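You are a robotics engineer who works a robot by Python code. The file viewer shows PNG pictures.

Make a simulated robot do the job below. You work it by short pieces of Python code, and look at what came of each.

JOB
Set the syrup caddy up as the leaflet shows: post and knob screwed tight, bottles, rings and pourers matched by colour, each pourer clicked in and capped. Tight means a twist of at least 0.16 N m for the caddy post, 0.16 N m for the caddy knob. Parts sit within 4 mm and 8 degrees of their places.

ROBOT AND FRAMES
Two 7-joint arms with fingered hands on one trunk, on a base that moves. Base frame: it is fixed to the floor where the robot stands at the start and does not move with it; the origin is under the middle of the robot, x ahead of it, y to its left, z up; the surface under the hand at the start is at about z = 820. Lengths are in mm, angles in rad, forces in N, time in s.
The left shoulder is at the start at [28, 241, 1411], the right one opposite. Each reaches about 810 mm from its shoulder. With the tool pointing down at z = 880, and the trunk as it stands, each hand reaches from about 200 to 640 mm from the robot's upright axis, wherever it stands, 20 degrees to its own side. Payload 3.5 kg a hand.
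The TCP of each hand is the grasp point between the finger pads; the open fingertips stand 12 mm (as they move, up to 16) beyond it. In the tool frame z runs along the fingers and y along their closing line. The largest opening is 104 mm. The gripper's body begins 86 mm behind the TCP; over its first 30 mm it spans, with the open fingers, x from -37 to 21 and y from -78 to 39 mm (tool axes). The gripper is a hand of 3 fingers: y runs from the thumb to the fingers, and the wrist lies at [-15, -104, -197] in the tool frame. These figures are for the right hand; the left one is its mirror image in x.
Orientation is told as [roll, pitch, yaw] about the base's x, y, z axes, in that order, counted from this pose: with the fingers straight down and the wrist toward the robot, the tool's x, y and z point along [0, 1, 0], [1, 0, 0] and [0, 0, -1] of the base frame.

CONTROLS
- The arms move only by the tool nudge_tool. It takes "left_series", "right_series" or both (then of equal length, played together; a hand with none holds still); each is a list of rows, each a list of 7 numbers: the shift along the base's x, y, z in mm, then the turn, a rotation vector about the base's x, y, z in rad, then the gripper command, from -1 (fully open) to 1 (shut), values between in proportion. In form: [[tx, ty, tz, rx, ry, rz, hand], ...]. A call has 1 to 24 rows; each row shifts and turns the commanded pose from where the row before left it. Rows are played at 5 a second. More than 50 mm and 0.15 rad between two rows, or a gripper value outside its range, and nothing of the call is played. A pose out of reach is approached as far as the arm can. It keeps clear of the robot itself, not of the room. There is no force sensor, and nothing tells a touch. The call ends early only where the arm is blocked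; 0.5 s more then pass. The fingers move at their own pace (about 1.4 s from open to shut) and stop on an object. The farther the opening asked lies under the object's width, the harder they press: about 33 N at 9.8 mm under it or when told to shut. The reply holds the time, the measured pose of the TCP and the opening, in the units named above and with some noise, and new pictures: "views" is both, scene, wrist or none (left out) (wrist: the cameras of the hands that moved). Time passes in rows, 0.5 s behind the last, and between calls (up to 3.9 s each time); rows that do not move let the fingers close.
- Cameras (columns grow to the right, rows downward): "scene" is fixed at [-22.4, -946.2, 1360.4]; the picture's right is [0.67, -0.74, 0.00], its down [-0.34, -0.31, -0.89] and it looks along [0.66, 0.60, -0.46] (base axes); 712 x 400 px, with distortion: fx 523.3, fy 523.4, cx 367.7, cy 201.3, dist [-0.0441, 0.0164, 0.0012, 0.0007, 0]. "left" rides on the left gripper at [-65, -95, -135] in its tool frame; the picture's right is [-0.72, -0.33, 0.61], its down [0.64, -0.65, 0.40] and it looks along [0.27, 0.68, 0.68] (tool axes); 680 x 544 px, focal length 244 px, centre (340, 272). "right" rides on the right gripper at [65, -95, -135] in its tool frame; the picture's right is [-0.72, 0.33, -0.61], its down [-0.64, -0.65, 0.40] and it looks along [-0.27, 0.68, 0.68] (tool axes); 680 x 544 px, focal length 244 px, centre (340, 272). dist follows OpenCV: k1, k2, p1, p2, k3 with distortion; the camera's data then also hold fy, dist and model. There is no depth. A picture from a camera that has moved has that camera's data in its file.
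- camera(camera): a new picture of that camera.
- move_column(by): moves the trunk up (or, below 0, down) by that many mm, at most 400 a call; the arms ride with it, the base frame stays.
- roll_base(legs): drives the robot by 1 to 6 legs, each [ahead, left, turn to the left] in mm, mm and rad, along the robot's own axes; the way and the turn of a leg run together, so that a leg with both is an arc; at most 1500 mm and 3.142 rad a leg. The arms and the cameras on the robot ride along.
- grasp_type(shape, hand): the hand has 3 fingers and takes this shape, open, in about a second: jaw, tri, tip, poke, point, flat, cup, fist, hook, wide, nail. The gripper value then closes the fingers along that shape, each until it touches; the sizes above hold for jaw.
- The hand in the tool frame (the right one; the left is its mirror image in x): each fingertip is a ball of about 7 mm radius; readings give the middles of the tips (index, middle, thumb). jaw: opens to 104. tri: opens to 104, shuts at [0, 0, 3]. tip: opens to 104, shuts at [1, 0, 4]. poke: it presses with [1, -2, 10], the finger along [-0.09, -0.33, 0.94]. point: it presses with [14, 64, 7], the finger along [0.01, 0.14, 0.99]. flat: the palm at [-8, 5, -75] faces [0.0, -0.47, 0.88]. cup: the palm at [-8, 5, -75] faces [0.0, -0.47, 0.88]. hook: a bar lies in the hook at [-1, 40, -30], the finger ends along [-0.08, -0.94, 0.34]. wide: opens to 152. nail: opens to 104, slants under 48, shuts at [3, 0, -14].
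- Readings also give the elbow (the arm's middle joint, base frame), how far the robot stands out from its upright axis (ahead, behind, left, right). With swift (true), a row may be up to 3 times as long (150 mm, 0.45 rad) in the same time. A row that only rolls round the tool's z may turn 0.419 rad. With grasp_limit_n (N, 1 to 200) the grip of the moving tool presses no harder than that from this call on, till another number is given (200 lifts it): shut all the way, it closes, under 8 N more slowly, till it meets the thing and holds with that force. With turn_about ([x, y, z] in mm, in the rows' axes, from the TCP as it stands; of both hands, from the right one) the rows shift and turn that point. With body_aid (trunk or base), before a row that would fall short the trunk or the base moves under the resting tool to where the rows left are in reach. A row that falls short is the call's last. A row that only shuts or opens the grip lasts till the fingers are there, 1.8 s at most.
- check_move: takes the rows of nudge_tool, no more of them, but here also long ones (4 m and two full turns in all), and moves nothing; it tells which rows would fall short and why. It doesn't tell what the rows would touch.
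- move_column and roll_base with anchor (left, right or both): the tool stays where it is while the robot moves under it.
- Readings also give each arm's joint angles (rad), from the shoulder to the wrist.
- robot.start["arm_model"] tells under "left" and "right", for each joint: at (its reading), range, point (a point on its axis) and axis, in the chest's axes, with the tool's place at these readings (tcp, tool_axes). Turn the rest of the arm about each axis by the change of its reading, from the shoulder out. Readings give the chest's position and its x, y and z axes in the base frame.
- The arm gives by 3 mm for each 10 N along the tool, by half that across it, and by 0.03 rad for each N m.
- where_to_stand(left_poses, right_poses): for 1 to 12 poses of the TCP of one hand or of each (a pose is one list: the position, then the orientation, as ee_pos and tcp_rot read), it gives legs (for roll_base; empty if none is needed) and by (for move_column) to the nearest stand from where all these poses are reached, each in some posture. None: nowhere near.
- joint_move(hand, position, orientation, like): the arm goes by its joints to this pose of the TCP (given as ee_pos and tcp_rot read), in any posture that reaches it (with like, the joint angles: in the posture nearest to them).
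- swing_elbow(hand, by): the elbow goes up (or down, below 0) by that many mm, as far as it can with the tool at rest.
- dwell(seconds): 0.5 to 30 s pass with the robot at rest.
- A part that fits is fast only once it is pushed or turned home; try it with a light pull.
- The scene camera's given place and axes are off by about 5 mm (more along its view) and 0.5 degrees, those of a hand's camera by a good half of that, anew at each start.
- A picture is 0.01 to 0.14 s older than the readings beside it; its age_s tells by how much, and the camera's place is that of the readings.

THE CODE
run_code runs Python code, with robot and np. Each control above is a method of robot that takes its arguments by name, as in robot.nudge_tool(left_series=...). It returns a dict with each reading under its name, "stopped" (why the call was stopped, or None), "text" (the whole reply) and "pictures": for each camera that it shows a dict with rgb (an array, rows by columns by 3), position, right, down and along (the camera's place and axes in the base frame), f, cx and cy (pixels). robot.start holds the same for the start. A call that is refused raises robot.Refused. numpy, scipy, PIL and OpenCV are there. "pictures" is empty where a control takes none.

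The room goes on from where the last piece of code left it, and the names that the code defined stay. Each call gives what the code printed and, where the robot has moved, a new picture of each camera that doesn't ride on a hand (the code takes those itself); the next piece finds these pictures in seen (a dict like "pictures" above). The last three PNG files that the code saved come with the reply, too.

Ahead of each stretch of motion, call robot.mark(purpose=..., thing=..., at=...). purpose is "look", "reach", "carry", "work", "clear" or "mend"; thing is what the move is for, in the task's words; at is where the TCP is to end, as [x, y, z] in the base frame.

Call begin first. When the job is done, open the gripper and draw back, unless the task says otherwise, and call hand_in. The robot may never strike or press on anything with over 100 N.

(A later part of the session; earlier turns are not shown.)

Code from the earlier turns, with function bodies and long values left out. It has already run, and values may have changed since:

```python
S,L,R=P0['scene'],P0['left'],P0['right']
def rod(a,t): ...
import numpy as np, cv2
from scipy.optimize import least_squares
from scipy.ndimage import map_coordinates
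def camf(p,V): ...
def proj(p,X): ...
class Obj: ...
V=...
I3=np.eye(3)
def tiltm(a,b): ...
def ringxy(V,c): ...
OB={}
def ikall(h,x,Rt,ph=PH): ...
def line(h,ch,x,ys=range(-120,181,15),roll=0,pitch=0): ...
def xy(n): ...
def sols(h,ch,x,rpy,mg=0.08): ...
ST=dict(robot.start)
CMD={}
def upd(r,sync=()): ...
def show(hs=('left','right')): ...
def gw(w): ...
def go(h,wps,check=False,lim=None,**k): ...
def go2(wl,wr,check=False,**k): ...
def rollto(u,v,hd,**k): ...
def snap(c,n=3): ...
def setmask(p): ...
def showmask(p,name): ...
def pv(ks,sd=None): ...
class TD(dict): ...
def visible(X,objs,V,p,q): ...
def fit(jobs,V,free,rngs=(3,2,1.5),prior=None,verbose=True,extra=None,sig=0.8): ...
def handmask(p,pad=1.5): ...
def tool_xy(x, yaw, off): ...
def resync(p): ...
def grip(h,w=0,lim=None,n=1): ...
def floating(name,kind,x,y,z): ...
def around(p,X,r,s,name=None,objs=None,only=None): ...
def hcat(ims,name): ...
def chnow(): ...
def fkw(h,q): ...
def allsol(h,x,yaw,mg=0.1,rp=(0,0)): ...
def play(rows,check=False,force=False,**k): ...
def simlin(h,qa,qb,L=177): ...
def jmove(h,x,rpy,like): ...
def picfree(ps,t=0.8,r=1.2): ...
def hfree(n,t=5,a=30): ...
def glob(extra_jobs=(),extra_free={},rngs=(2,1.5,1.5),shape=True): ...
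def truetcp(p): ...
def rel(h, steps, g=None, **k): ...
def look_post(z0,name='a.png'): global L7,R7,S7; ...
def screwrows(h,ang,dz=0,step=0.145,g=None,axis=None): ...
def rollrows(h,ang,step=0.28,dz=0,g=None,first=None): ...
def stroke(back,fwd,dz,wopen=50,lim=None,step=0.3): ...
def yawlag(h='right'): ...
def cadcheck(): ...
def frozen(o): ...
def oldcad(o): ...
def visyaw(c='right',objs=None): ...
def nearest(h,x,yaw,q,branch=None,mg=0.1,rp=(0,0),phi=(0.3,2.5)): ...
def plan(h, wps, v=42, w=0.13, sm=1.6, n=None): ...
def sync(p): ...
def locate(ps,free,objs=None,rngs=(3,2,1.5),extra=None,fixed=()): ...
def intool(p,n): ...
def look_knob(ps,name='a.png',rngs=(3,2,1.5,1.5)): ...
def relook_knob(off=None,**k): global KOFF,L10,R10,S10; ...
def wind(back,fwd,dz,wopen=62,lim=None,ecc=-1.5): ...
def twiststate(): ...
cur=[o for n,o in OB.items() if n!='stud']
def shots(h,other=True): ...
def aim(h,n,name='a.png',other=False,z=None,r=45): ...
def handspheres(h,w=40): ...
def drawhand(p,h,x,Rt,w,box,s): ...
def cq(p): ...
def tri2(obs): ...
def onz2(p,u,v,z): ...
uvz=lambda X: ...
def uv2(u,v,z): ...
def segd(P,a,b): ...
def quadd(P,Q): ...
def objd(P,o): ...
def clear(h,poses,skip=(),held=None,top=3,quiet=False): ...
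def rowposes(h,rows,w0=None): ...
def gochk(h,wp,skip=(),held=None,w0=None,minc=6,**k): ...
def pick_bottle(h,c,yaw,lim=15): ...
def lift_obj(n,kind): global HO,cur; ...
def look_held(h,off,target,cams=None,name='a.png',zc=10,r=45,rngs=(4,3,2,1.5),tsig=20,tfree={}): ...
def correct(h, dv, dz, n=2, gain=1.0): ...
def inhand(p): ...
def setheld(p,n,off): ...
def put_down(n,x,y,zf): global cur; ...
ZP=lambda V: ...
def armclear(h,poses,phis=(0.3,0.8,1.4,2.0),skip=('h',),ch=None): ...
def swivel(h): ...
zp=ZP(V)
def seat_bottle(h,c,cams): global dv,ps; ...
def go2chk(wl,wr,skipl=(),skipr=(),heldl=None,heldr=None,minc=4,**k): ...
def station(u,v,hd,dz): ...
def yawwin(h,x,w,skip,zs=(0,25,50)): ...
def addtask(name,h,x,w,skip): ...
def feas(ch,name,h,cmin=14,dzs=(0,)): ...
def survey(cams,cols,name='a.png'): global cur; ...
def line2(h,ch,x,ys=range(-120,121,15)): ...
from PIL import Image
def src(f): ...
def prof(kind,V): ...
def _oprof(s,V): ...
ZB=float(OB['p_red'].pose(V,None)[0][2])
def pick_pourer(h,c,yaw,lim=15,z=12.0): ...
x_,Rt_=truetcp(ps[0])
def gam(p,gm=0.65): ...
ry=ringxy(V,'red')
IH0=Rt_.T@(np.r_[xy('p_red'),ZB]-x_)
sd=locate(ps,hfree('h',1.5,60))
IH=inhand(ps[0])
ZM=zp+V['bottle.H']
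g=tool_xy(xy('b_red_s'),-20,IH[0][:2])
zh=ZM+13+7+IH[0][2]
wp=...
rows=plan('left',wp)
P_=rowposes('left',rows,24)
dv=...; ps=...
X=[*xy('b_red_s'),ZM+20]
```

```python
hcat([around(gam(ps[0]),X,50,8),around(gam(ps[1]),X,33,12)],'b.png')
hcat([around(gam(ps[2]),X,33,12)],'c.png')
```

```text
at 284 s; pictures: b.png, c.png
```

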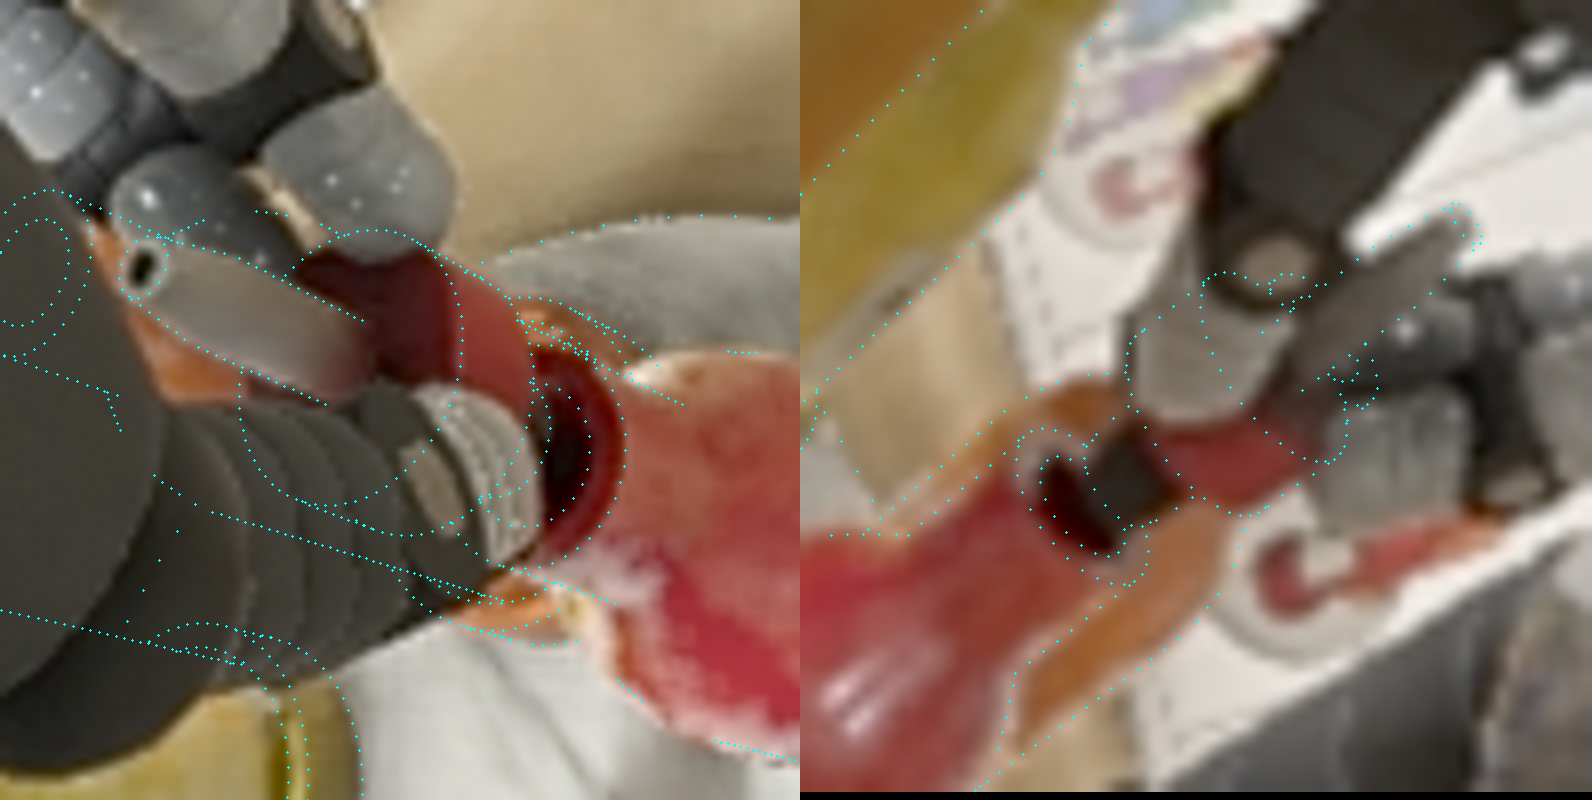

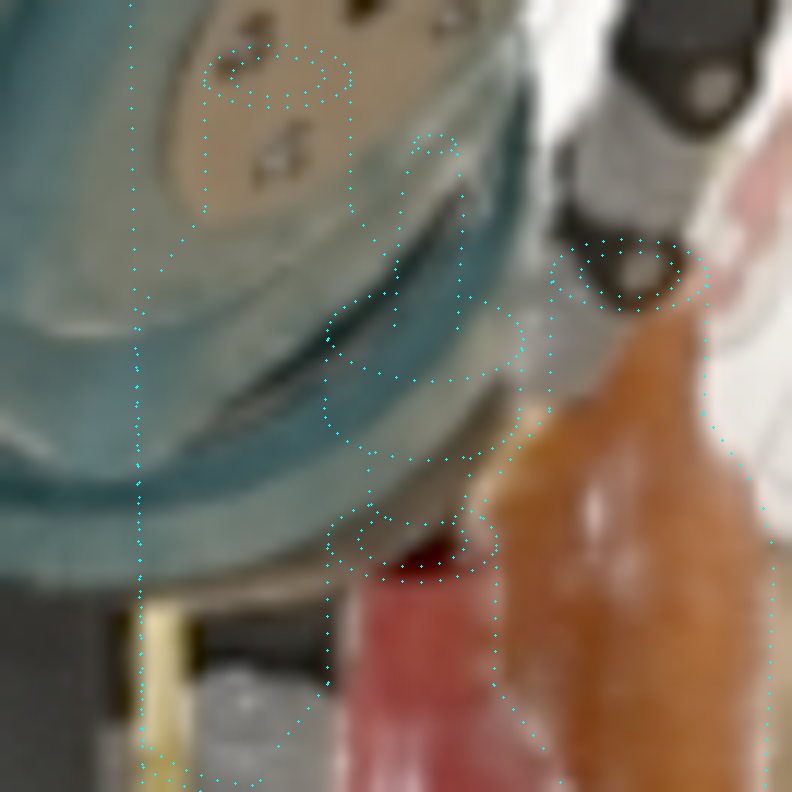

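```python
ps=[setmask(snap('left',6)),setmask(snap('right',6))]
locate(ps,{},objs=[o for o in cur if o.name!='h'])
setheld(ps[0],'h',IH)
fr={**hfree('h',1.5,40),'b_red_s.x':1.5,'b_red_s.y':1.5,'pourer.hp':2,'pourer.rp':.7,'pourer.rp2':1.}
sd=locate(ps,fr,rngs=(3,2,1.5,1.5));print({k:(round(V[k],2),round(float(sd[k]),2)) for k in fr});print(inhand(ps[0]),np.array(xy('b_red_s'))-ringxy(V,'red'))
Oh=np.array([V['h.x'],V['h.y'],V['h.z']]);tip=Oh-tiltm(V['h.a'],V['h.b'])[:,2]*V['pourer.hp'];print('origin',Oh-[*xy('b_red_s'),ZM],'tip',tip-[*xy('b_red_s'),ZM])
X=[*xy('b_red_s'),ZM+12]
hcat([around(gam(ps[0],.5),X,40,10),around(gam(ps[1],.5),X,20,20)],'a.png')
```

```text
{'h.x': (501.06, 0.56), 'h.y': (-484.47, 0.21), 'h.z': (985.1, 0.56), 'h.a': (29.6, 14.18), 'h.b': (26.69, 27.08), 'b_red_s.x': (499.67, 0.22), 'b_red_s.y': (-483.43, 0.12), 'pourer.hp': (13.08, 1.12), 'pourer.rp': (6.41, 0.57), 'pourer.rp2': (6.21, 0.56)}
(array([ 3.95, -2.3 , 13.33]), array([-0.02,  0.04, -1.  ])) [-0.26  0.31]
origin [ 1.39 -1.05 18.58] tip [ 1.04 -0.66  5.51]
at 284 s; pictures: a.png
```

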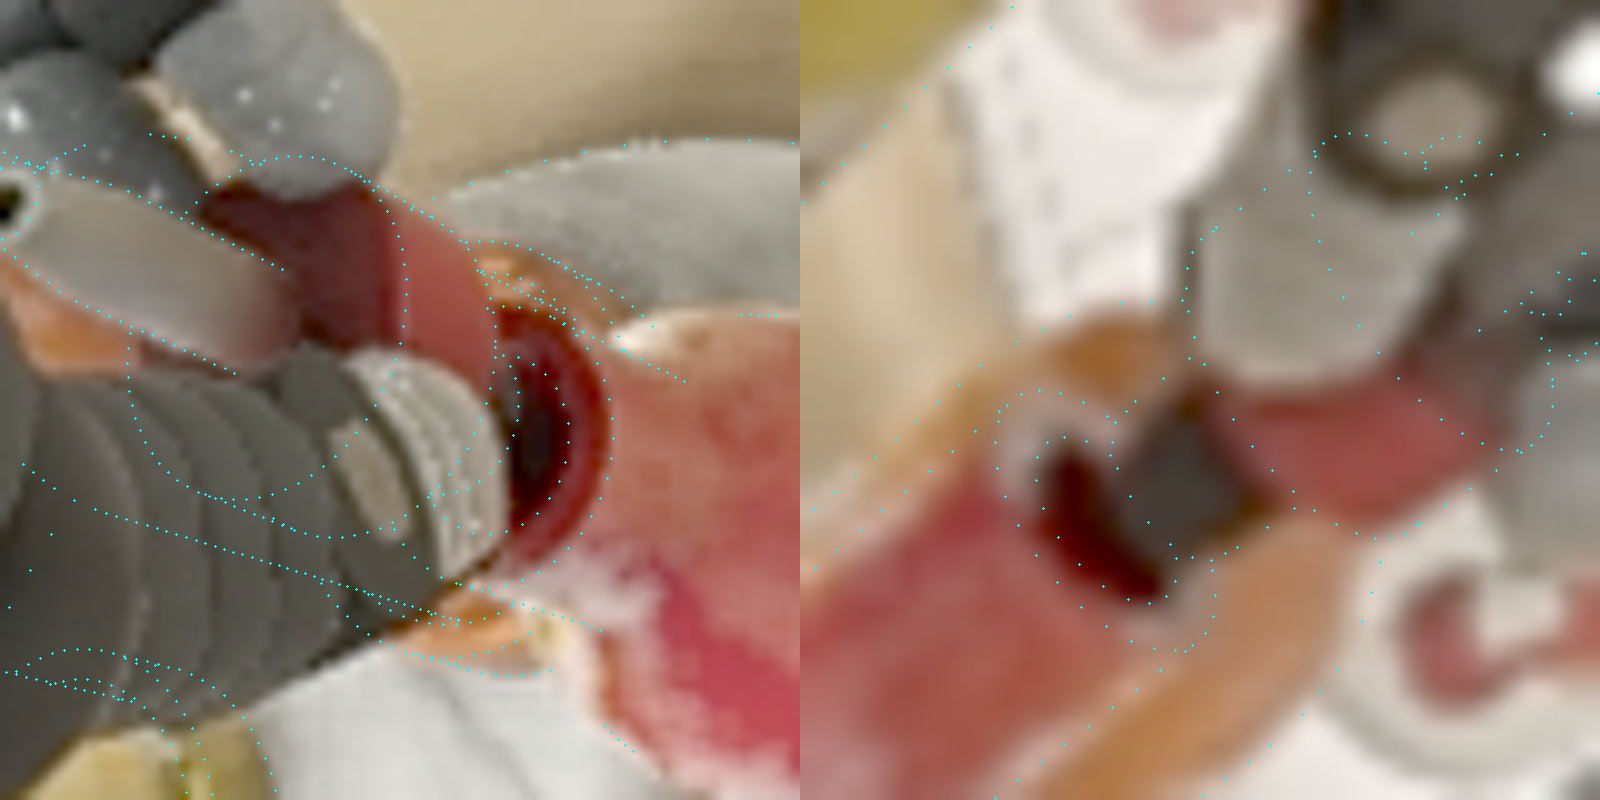

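```python
def look_p(h,c,IH,cams=('left','right'),name='a.png',free_b=True,tsig=30,n=5):
    global ps,dv
    bn='b_%s_s'%c
    ps=[setmask(snap(k,n)) if k!='scene' else snap(k,n) for k in cams]
    locate(ps,{},objs=[o for o in cur if o.name not in('h',)])
    setheld(ps[0],'h',IH)
    fr=hfree('h',1.2,tsig)
    if free_b: fr.update({bn+'.x':1.2,bn+'.y':1.2})
    sd=locate(ps,fr,rngs=(3,2,1.5,1.5))
    T_=np.array([*xy(bn),ZM]);Oh=np.array([V['h.x'],V['h.y'],V['h.z']]);dv=Oh-T_
    tip=dv-tiltm(V['h.a'],V['h.b'])[:,2]*V['pourer.hp'];ih=inhand(ps[0])
    print('origin',dv,'tip',tip,'tilt %.0f %.0f'%(V['h.a'],V['h.b']),'sd',np.array([sd['h.x'],sd['h.y'],sd['h.z']]),'in hand',ih[0],ih[1].round(3),'bottle',np.array(xy(bn))-ringxy(V,c),'tcp-cmd',truetcp(ps[0])[0]-CMD[h][0])
    X=T_+[0,0,12]
    hcat([around(gam(p,.55),X,40,8) if p['cam']==h else around(gam(p,.55),X,25,13) for p in ps],name);return ih
dv=Oh-[*xy('b_red_s'),ZM];IH=inhand(ps[0])
rel('left',correct('left',dv,-3,2,0.7)+[(0,0,-2),(0,0,-2.5),(0,0,-2.5)]);show();print(ST['left_fingertips'])
IH=look_p('left','red',IH)
```

```text
left [ 499.7 -490.4  988.2] [ -0.74  -1.2  -20.05] w 14.8 q [ 1.64 -0.18 -1.6   1.55  0.88 -1.75  1.86] elb [ 557. -205. 1192.] err [-0.31 -2.1  -0.71]
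right [ 321.1 -600.  1013.4] [ 0.   -0.23 35.35] w 38.6 q [ 1.81  1.61 -1.68  2.22  1.94 -1.03 -0.64] elb [ -36. -668. 1206.] err [-0.1 -0.1 -0.3]
[[-5.7, 12.0, 3.6], [10.6, 14.6, 4.2], [-0.9, -15.9, 2.4]]
origin [ 1.48 -0.41  8.08] tip [ 1.17 -0.19 -4.99] tilt 17 24 sd [0.57 0.21 0.56] in hand [ 4.05 -2.27 13.49] [-0.02  0.05 -1.  ] bottle [-0.93  0.1 ] tcp-cmd [ 0.97 -0.03 -0.71]
at 285 s; pictures: scene, a.png
```

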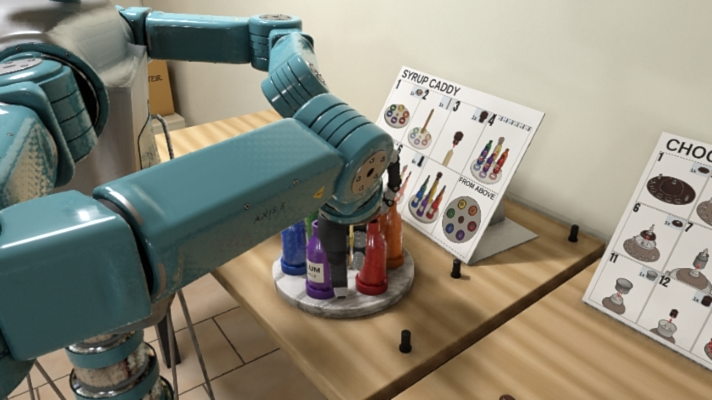

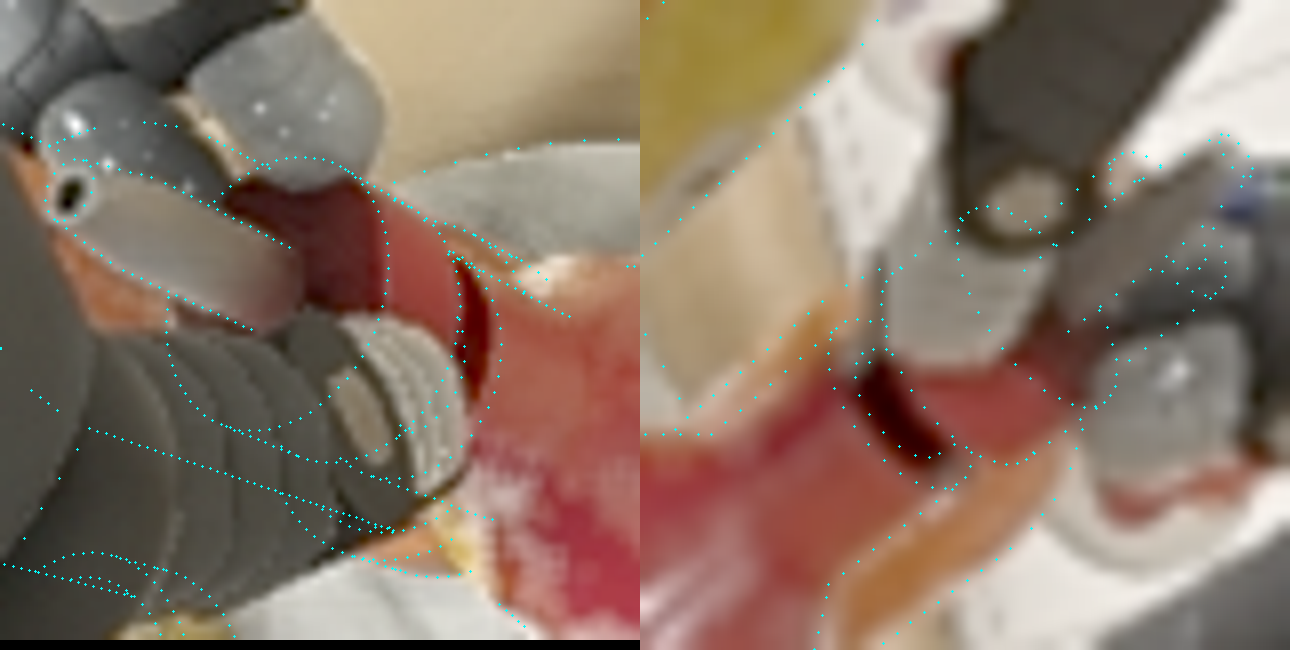

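```python
robot.mark(purpose='work',thing='red pourer',at=[500.,-489.,978.])
z0=ST['left_ee_pos'][2]
rel('left',[(-0.3,0,-2.5),(-0.3,0,-2.5),(0,0,-2.5),(0,0,-2),(0,0,-2),(0,0,-1.5)]);show();print(ST['left_fingertips'],'moved',ST['left_ee_pos'][2]-z0)
IH=look_p('left','red',(IH[0]-[0,0,1],IH[1]))
```

```text
left [ 498.5 -489.3  979. ] [ -0.92  -1.38 -20.  ] w 14.9 q [ 1.62 -0.18 -1.62  1.55  0.85 -1.75  1.87] elb [ 558. -201. 1184.] err [-0.91 -1.    3.09]
right [ 320.9 -599.6 1013.6] [-0.11 -0.23 35.35] w 38.6 q [ 1.81  1.61 -1.68  2.22  1.94 -1.03 -0.64] elb [ -36. -668. 1206.] err [-0.3  0.3 -0.1]
[[-5.7, 12.0, 3.6], [10.6, 14.6, 4.2], [-0.9, -15.9, 2.4]] moved -9.200000000000045
origin [2.59 0.54 0.48] tip [  2.15   0.8  -12.59] tilt 20 34 sd [0.63 0.22 0.59] in hand [ 4.28 -2.21 12.15] [-0.02  0.07 -1.  ] bottle [-2.61 -0.34] tcp-cmd [0.83 0.3  3.36]
at 287 s; pictures: scene, a.png
```

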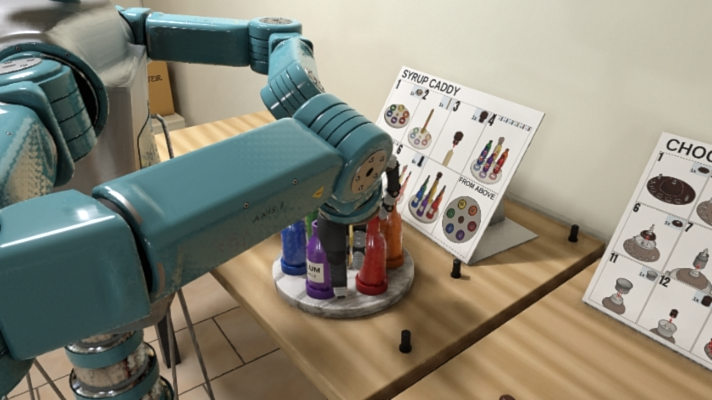

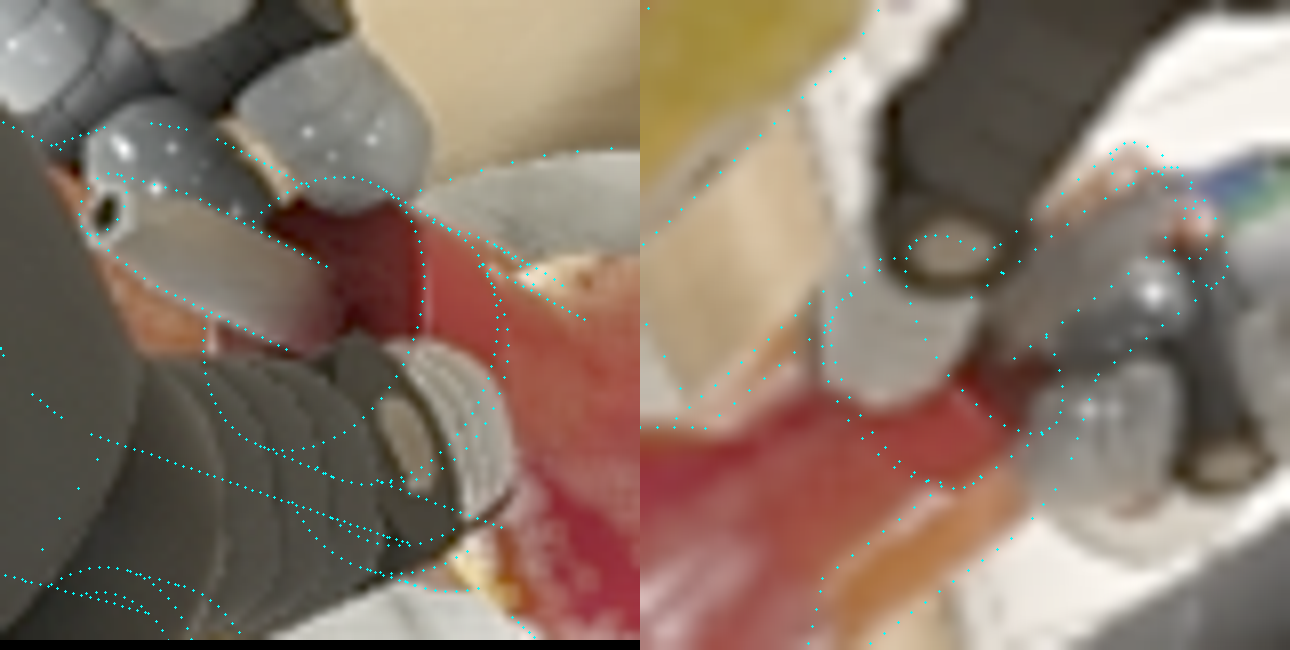

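```python
pA=ps;z0=ST['left_ee_pos'][2]
rel('left',[(0,0,-1.8),(0,0,-1.8)]);show();print(ST['left_fingertips'],'moved',ST['left_ee_pos'][2]-z0)
IH=look_p('left','red',IH)
```

```text
left [ 497.8 -489.7  979.8] [ -1.03  -1.72 -20.05] w 15.8 q [ 1.62 -0.18 -1.62  1.55  0.85 -1.75  1.88] elb [ 559. -205. 1184.] err [-1.61 -1.4   7.49]
right [ 322.2 -599.5 1013.3] [-0.11 -0.23 35.35] w 38.6 q [ 1.81  1.61 -1.68  2.22  1.94 -1.03 -0.64] elb [ -36. -668. 1206.] err [ 1.   0.4 -0.4]
[[-6.1, 10.9, 4.0], [11.2, 15.5, 3.7], [-0.9, -15.9, 2.4]] moved 0.7999999999999545
origin [2.74 0.62 0.11] tip [  2.15   0.8  -12.95] tilt 14 45 sd [0.63 0.24 0.57] in hand [ 4.42 -2.26 11.79] [-0.02  0.08 -1.  ] bottle [-2.82 -0.44] tcp-cmd [0.75 0.16 6.26]
at 287 s; pictures: scene, a.png
```

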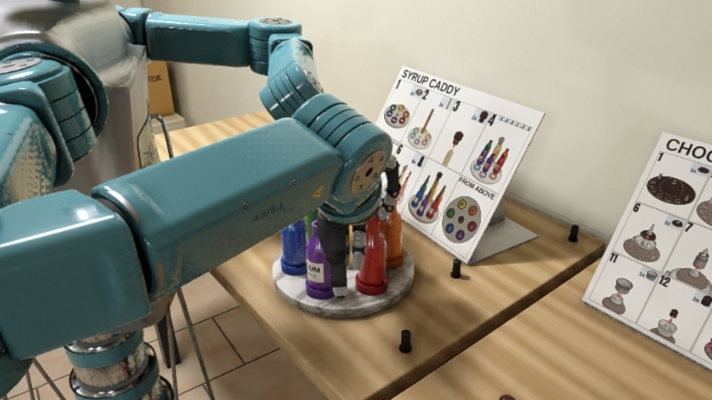

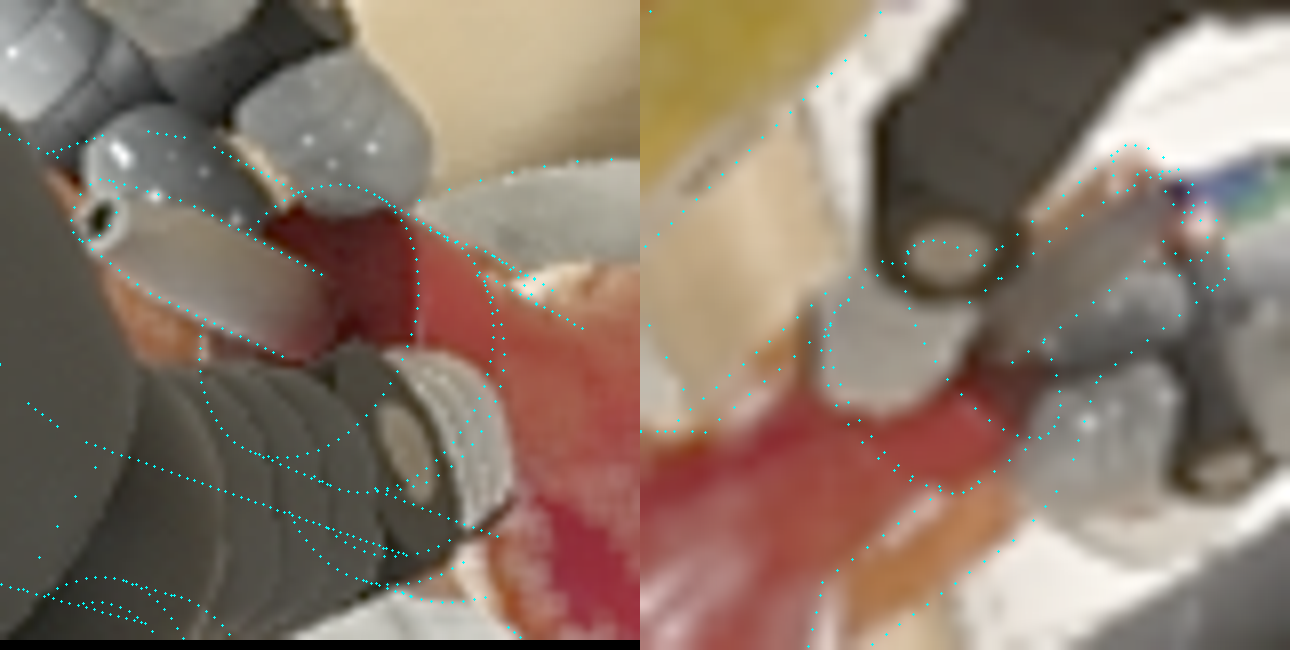

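```python
pB=ps
rel('left',[(0,0,3.5),(0,0,3.5),(0,0,2.5),(0,0,2.5)]);show();print(ST['left_fingertips'])
def pullcheck(h,c,IH,cams=('left','right'),name='a.png'):
    global cur,ps
    bn='b_%s_s'%c;ps=[setmask(snap(k,5)) if k!='scene' else snap(k,5) for k in cams];keep=cur
    locate(ps,{},objs=[o for o in cur if o.name not in('h',bn)])
    setheld(ps[0],'h',IH);q=floating('qb','bottle',*xy(bn),zp+max(0,V['h.z']-ZM)/2)
    cur=[o for o in keep if o.name!=bn]+[q]
    sd=locate(ps,{**hfree('h',1.2,30),**hfree('qb',3,20)},rngs=(4,3,2,1.5))
    print('pourer up %.1f(%.1f) bottle up %.1f(%.1f)'%(V['h.z']-ZM,sd['h.z'],V['qb.z']-zp,sd['qb.z']),'bottle xy',np.array([V['qb.x'],V['qb.y']])-ringxy(V,c),'tilt %.0f %.0f'%(V['qb.a'],V['qb.b']),'in hand',inhand(ps[0])[0])
    X=np.r_[xy(bn),ZM-45];hcat([around(gam(p,.6),X,75,4) if p['cam']==h else around(gam(p,.6),X,60,5) for p in ps],name);cur=keep
pullcheck('left','red',IH)
def raw(p,X,r,s,gm=.6):
    u,v=proj(camf(p,V),X)[0];u,v=int(round(u)),int(round(v));a=np.pad(gam(p,gm)['rgb'],((r,r),(r,r),(0,0)))[v:v+2*r,u:u+2*r]
    return cv2.resize(a,None,fx=s,fy=s,interpolation=cv2.INTER_CUBIC)
X=np.r_[xy('b_red_s'),ZM-45]
Image.fromarray(np.hstack([raw(pB[1],X,60,7),raw(ps[1],X,60,7)])).save('b.png')
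```

```text
left [ 497.  -489.6  983.1] [ -0.8   -1.38 -20.  ] w 15.8 q [ 1.62 -0.18 -1.61  1.55  0.86 -1.75  1.87] elb [ 557. -203. 1185.] err [-2.41 -1.3  -1.21]
right [ 322.2 -601.5 1013.1] [ 0.   -0.23 35.35] w 38.6 q [ 1.81  1.61 -1.68  2.22  1.94 -1.03 -0.64] elb [ -36. -668. 1206.] err [ 1.  -1.6 -0.6]
[[-6.1, 10.9, 4.0], [11.2, 15.5, 3.7], [0.0, -17.1, 3.5]]
pourer up 2.8(0.6) bottle up 2.6(0.7) bottle xy [-2.63 -1.67] tilt -6 -2 in hand [ 3.81 -2.92 12.77]
at 288 s; pictures: scene, a.png, b.png
```

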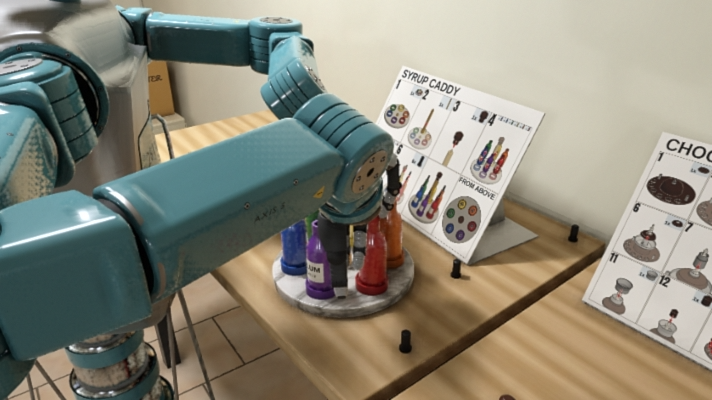

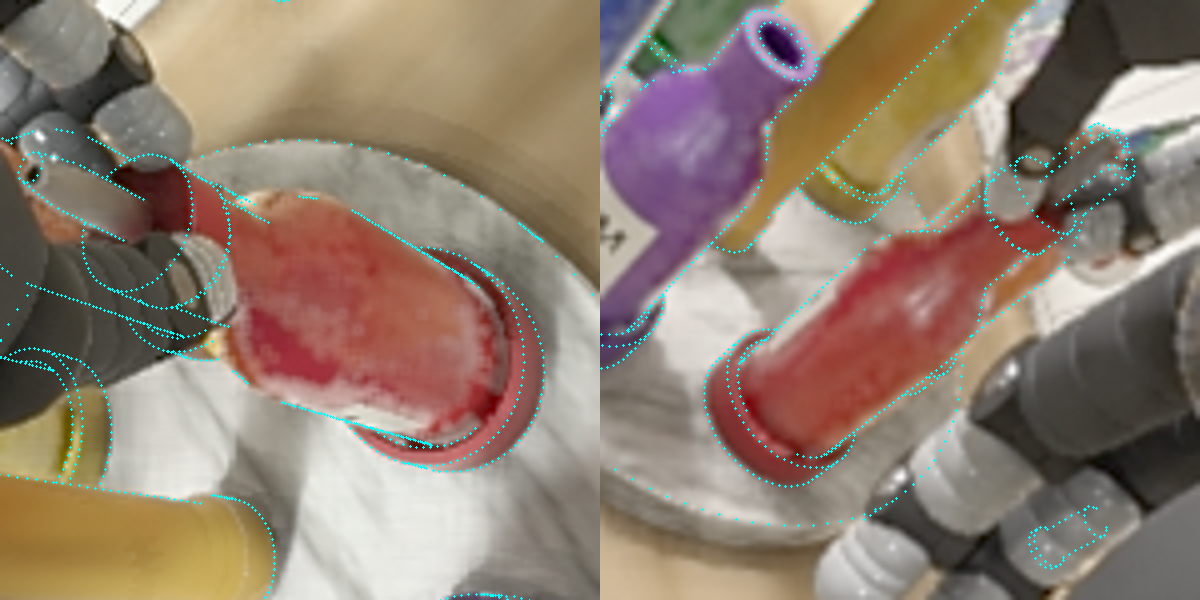

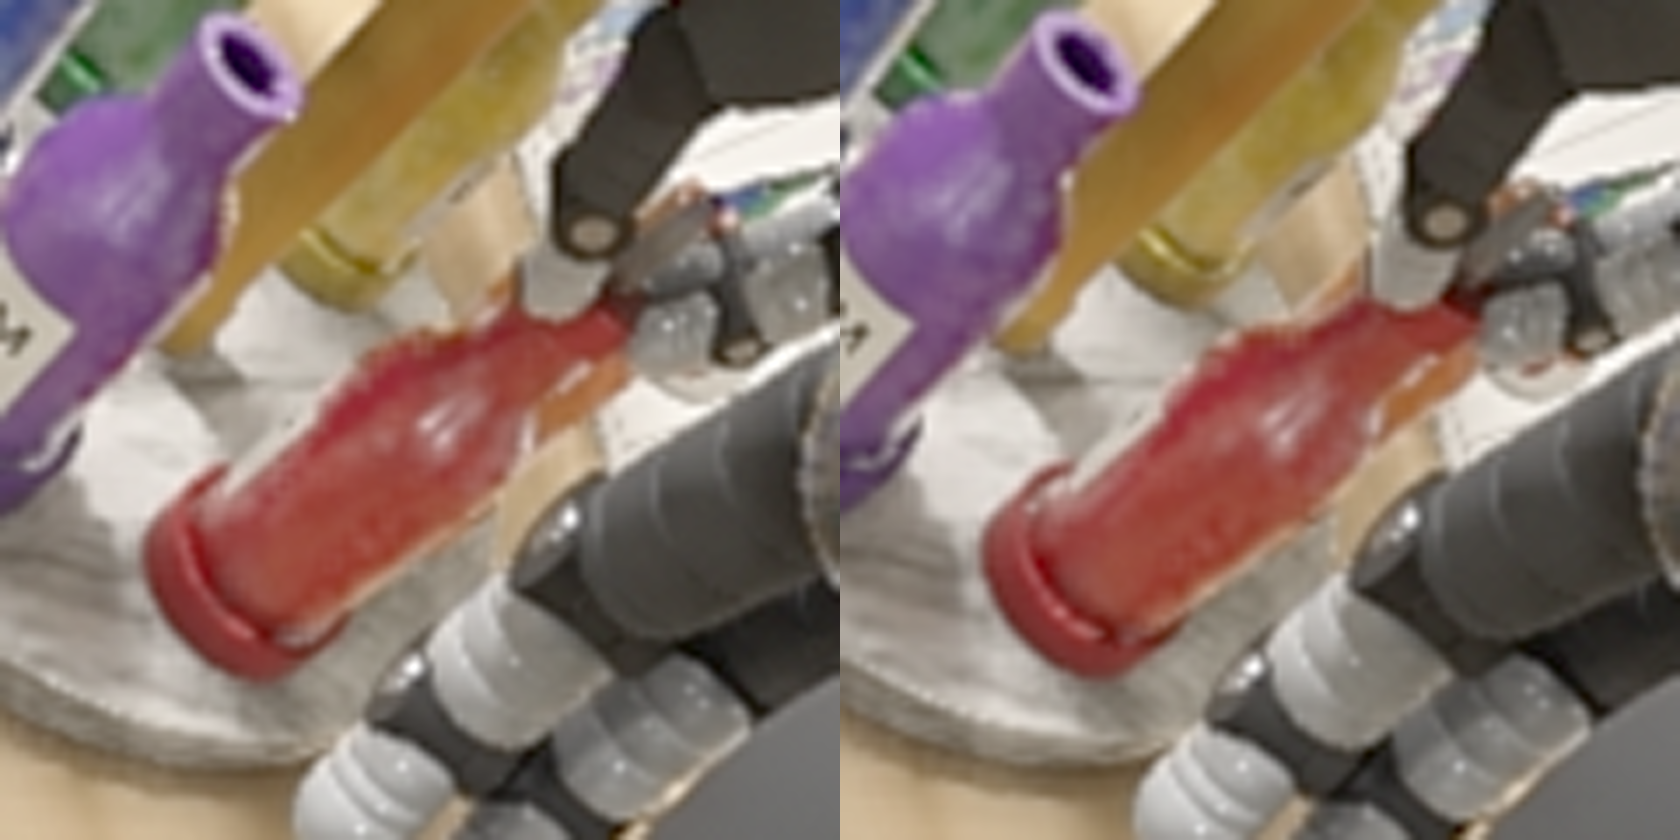

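```python
def shiftat(pa,pb,X,r):
    u,v=proj(camf(pa,V),X)[0];u,v=int(round(u)),int(round(v))
    A=pa['rgb'].astype(np.float32);B=pb['rgb'].astype(np.float32)
    yy,xx=np.mgrid[v-r:v+r+1,u-r:u+r+1].astype(float)
    def res(t):
        return np.concatenate([((map_coordinates(B[...,k],[yy+t[1],xx+t[0]],order=1))*t[2]-A[v-r:v+r+1,u-r:u+r+1,k]).ravel() for k in range(3)])
    best=min(((np.abs(res([a,b,1])).mean(),a,b) for a in range(-4,5) for b in range(-4,5)))
    return least_squares(res,[best[1]+.1,best[2]+.1,1],loss='soft_l1',f_scale=6,diff_step=None,x_scale=[1,1,.05]).x[:2]
B0=np.r_[xy('b_red_s'),0]
for i in(0,1):
    q=camf(pB[i],V);print(pB[i]['cam'])
    for nm,z,r in(('pourer',ZM+8,12 if i==0 else 7),('shoulder',zp+92,24 if i==0 else 14),('body',zp+55,22 if i==0 else 14),('ring',zp+8,24 if i==0 else 14)):
        X=B0+[0,0,z];e=proj(q,X+[0,0,1])[0]-proj(q,X)[0];s=shiftat(pB[i],ps[i],X,r);print('  ',nm,s.round(2),'per mm up',e.round(2),'=> %.1f mm'%(s@e/(e@e)))
Image.fromarray(np.hstack([raw(pB[0],B0+[0,0,ZM-50],70,6),raw(ps[0],B0+[0,0,ZM-50],70,6)])).save('b.png')
```

```text
left
   pourer [1.1  0.11] per mm up [-0.84 -0.39] => -1.1 mm
   shoulder [ 1.06 -0.23] per mm up [-0.63 -0.29] => -1.3 mm
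   body [ 0.25 -0.85] per mm up [-0.5  -0.23] => 0.2 mm
   ring [ 1.05 -0.83] per mm up [-0.38 -0.18] => -1.4 mm
right
   pourer [ 1.31 -1.41] per mm up [ 0.5 -0.4] => 3.0 mm
   shoulder [ 1.02 -0.89] per mm up [ 0.42 -0.35] => 2.5 mm
   body [ 0.12 -0.03] per mm up [ 0.37 -0.3 ] => 0.2 mm
   ring [-0.11 -0.23] per mm up [ 0.32 -0.26] => 0.2 mm
at 288 s; pictures: b.png
```

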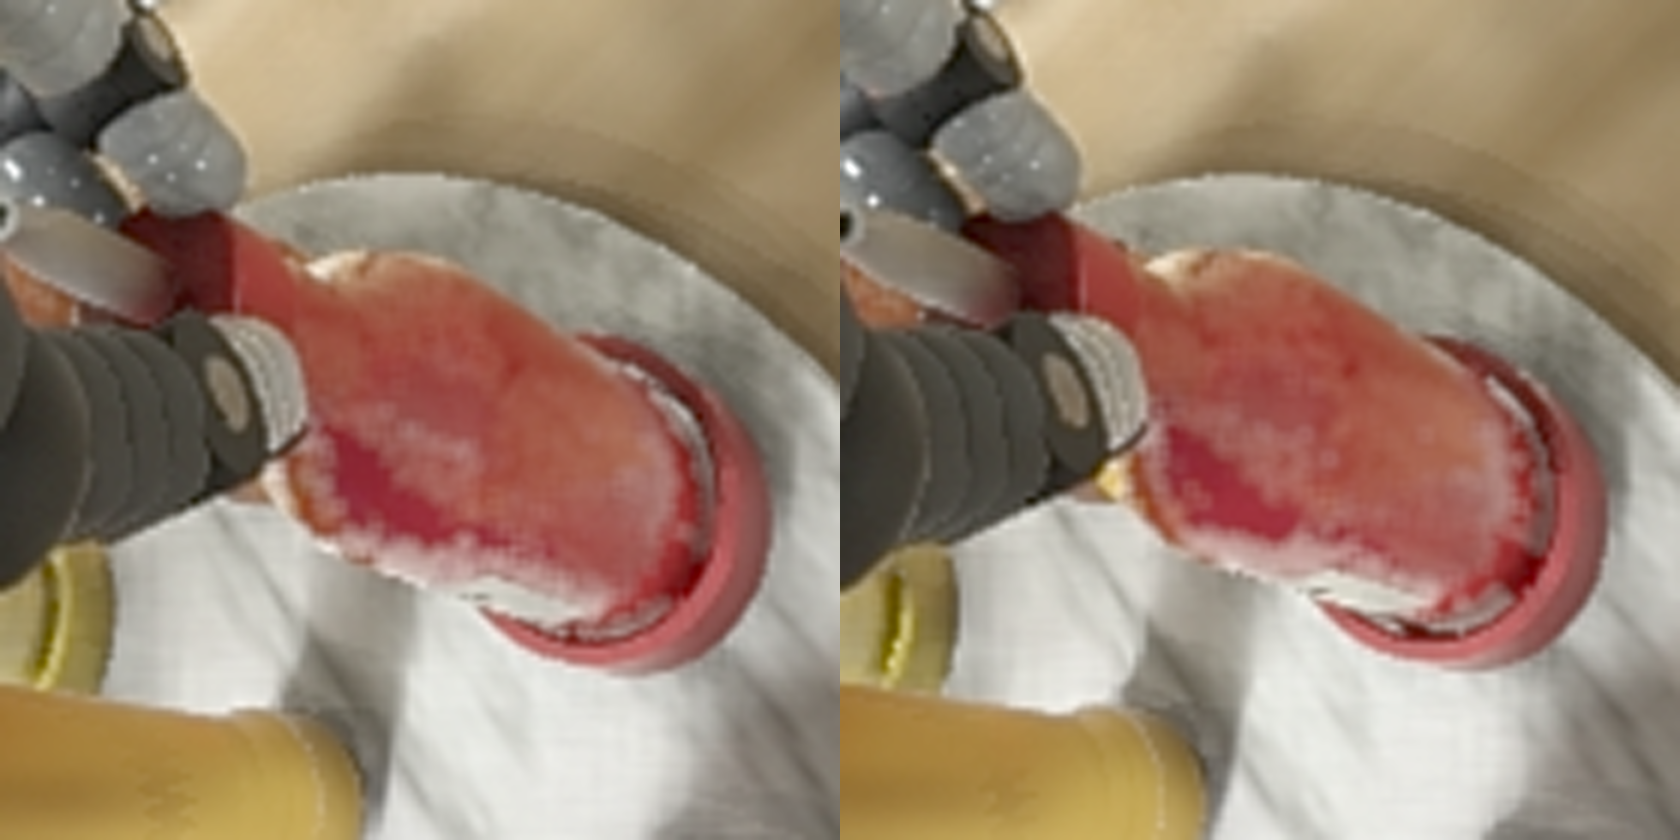

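```python
rel('left',[(0.5,0.5,-1.8),(0.5,0.5,-1.7)])
def ZMf(V): return ZP(V)+V['bottle.H']
def set_pourer(c):
    global cur
    bn='b_%s_s'%c;OB.pop('p_'+c)
    OB['ps_'+c]=Obj('ps_'+c,'pourer',lambda V,p,bn=bn:(np.array([V[bn+'.x'],V[bn+'.y'],ZMf(V)]),I3),noplug=True)
    cur=[o for k,o in OB.items() if k!='stud']
robot.mark(purpose='clear',thing='red pourer',at=[500.,-490.,1020.])
grip('left',40);set_pourer('red');V['b_red_s.x'],V['b_red_s.y']=ringxy(V,'red')+[-1,-0.5]
x0=CMD['left'][0];yaw=-45;g=tool_xy(xy('p_orange'),yaw,[1.5,-1.0])
wp=[([x0[0],x0[1],1018],-20,40,24),([580,-485,1030],-22,42),([620,-405,1028],-27,44),([648,-200,975],-40,46),([g[0]-2,g[1]-8,922],yaw,46),([*g,882],yaw,46,22)]
rows=plan('left',wp);print(len(rows));P_=rowposes('left',rows);clear('left',P_,top=7);print(play({'left':rows},True))
```

```text
18
clear: [('ps_red', 4.0, [515.0, -487.0, 1015.0]), ('b_red_s', 12.4, [500.0, -487.0, 985.0]), ('p_orange', 17.8, [666.0, -48.0, 882.0]), ('board', 25.5, [666.0, -48.0, 882.0]), ('knob', 26.9, [500.0, -487.0, 985.0]), ('p_blue', 28.2, [666.0, -48.0, 882.0]), ('p_purple', 35.7, [666.0, -48.0, 882.0])]
every row is in reach
left fingertips at the last pose, as now bent (base frame): [[679.0, -73.0, 877.0], [691.0, -61.0, 877.0], [644.0, -29.0, 878.0]]
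at 290 s; pictures: scene
```

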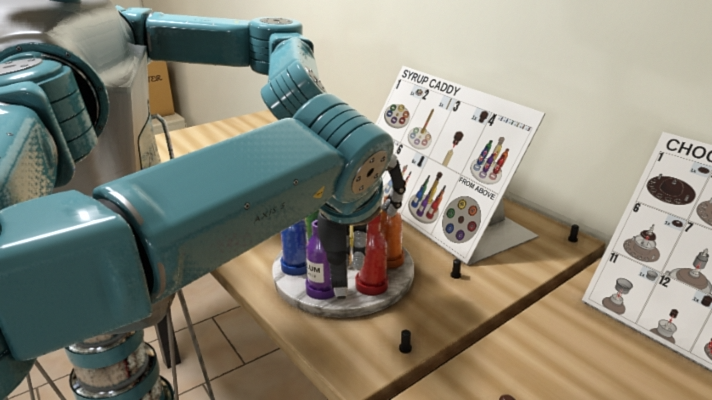

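```python
wp[0]=([x0[0],x0[1],1030],-20,40,26);wp[1]=([580,-485,1034],-22,42)
robot.mark(purpose='reach',thing='orange pourer',at=[float(g[0]),float(g[1]),857.])
gochk('left',wp,minc=8);show()
def aimp(h,n,z=860,name='a.png'):
    global ps
    ps=[setmask(snap(h,4))];locate(ps,{n+'.x':.7,n+'.y':.7});sync(ps[0])
    print(n,np.array(xy(n)),'tcp',CMD[h][0],'vs reading',CMD[h][0]-ST[h+'_ee_pos'])
    hcat([around(gam(ps[0]),xy(n)+[z],70,5)],name)
aimp('left','p_orange')
def seatcheck(cams,cs,name='b.png'):
    # pourers already in: bottle place and pourer height
    global cur
    pp=[setmask(snap(k,5)) if k!='scene' else snap(k,5) for k in cams];keep=cur;fl=[];f={}
    for c in cs:
        fl.append(floating('qp'+c,'pourer',*xy('b_%s_s'%c),ZM));fl[-1].noplug=True;f.update(hfree('qp'+c,1.5,20));f.update({'b_%s_s.x'%c:1.5,'b_%s_s.y'%c:1.5})
    cur=[o for o in keep if o.name not in['ps_'+c for c in cs]]+fl
    sd=locate(pp,f,extra=lambda V:np.array([(V['qp%s.%s'%(c,a)]-V['b_%s_s.%s'%(c,a)])/0.3 for c in cs for a in'xy']))
    for c in cs: print(c,'bottle',(np.array(xy('b_%s_s'%c))-ringxy(V,c)).round(1),'pourer z %.1f(%.1f) tilt %.0f %.0f'%(V['qp%s.z'%c]-ZM,sd['qp%s.z'%c],V['qp%s.a'%c],V['qp%s.b'%c]))
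    hcat([around(gam(p),xy('cad')+[950],90,4) for p in pp],name);cur=keep;return pp
pp=seatcheck(['right'],['red'])
```

```text
clear: [('ps_red', 5.1, [500.0, -487.0, 985.0]), ('b_red_s', 12.4, [500.0, -487.0, 985.0]), ('p_orange', 17.8, [666.0, -48.0, 882.0])]
Traceback (most recent call last):
  File "code124", line 3, in <module>
    gochk('left',wp,minc=8);show()
    ~~~~~^^^^^^^^^^^^^^^^^^
  File "code69", line 6, in gochk
    if res[0][1][0]<minc: raise RuntimeError('too close '+str(res[0]))
                          ^^^^^^^^^^^^^^^^^^^^^^^^^^^^^^^^^^^^^^^^^^^^
RuntimeError: too close ('ps_red', (5.1, [500.0, -487.0, 985.0], [-0.0, -27.0, 3.0]))
at 290 s; pictures: none, as the robot has not moved
```

```python
gochk('left',wp,minc=4.5);show()
def aimp(h,n,z=860,name='a.png'):
    global ps
    ps=[setmask(snap(h,4))];locate(ps,{n+'.x':.7,n+'.y':.7});sync(ps[0])
    print(n,np.array(xy(n)),'tcp',CMD[h][0],'vs reading',CMD[h][0]-ST[h+'_ee_pos'])
    hcat([around(gam(ps[0]),xy(n)+[z],70,5)],name)
aimp('left','p_orange')
def seatcheck(cams,cs,name='b.png'):
    # pourers already in: bottle place and pourer height
    global cur
    pp=[setmask(snap(k,5)) if k!='scene' else snap(k,5) for k in cams];keep=cur;fl=[];f={}
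    for c in cs:
        fl.append(floating('qp'+c,'pourer',*xy('b_%s_s'%c),ZM));fl[-1].noplug=True;f.update(hfree('qp'+c,1.5,20));f.update({'b_%s_s.x'%c:1.5,'b_%s_s.y'%c:1.5})
    cur=[o for o in keep if o.name not in['ps_'+c for c in cs]]+fl
    try:
        sd=locate(pp,f,extra=lambda V:np.array([(V['qp%s.%s'%(c,a)]-V['b_%s_s.%s'%(c,a)])/0.3 for c in cs for a in'xy']))
        for c in cs: print(c,'bottle',(np.array(xy('b_%s_s'%c))-ringxy(V,c)).round(1),'pourer z %.1f(%.1f) tilt %.0f %.0f'%(V['qp%s.z'%c]-ZM,sd['qp%s.z'%c],V['qp%s.a'%c],V['qp%s.b'%c]))
        hcat([around(gam(p),xy('cad')+[950],100,6 if len(pp)==1 else 4) for p in pp],name)
    finally: cur=keep
    return pp
pp=seatcheck(['right'],['red'])
```

```text
clear: [('ps_red', 5.1, [500.0, -487.0, 985.0]), ('b_red_s', 12.4, [500.0, -487.0, 985.0]), ('p_orange', 17.8, [666.0, -48.0, 882.0])]
left [663.9 -48.5 882.3] [ -0.06  -0.29 -45.03] w 44.7 q [ 1.37  1.63 -1.8   2.33  0.66 -0.65  0.87] elb [ 510.  272. 1199.] err [-1.86 -0.6   0.3 ]
right [ 322.2 -601.4 1013. ] [-0.11 -0.23 35.35] w 38.6 q [ 1.81  1.61 -1.67  2.22  1.94 -1.04 -0.64] elb [ -34. -668. 1205.] err [ 1.  -1.5 -0.7]
p_orange [666.01 -46.07] tcp [666.07 -48.41 881.67] vs reading [ 2.17  0.09 -0.63]
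red bottle [-0.7 -0.4] pourer z 0.3(0.5) tilt 15 10
at 295 s; pictures: scene, a.png, b.png
```

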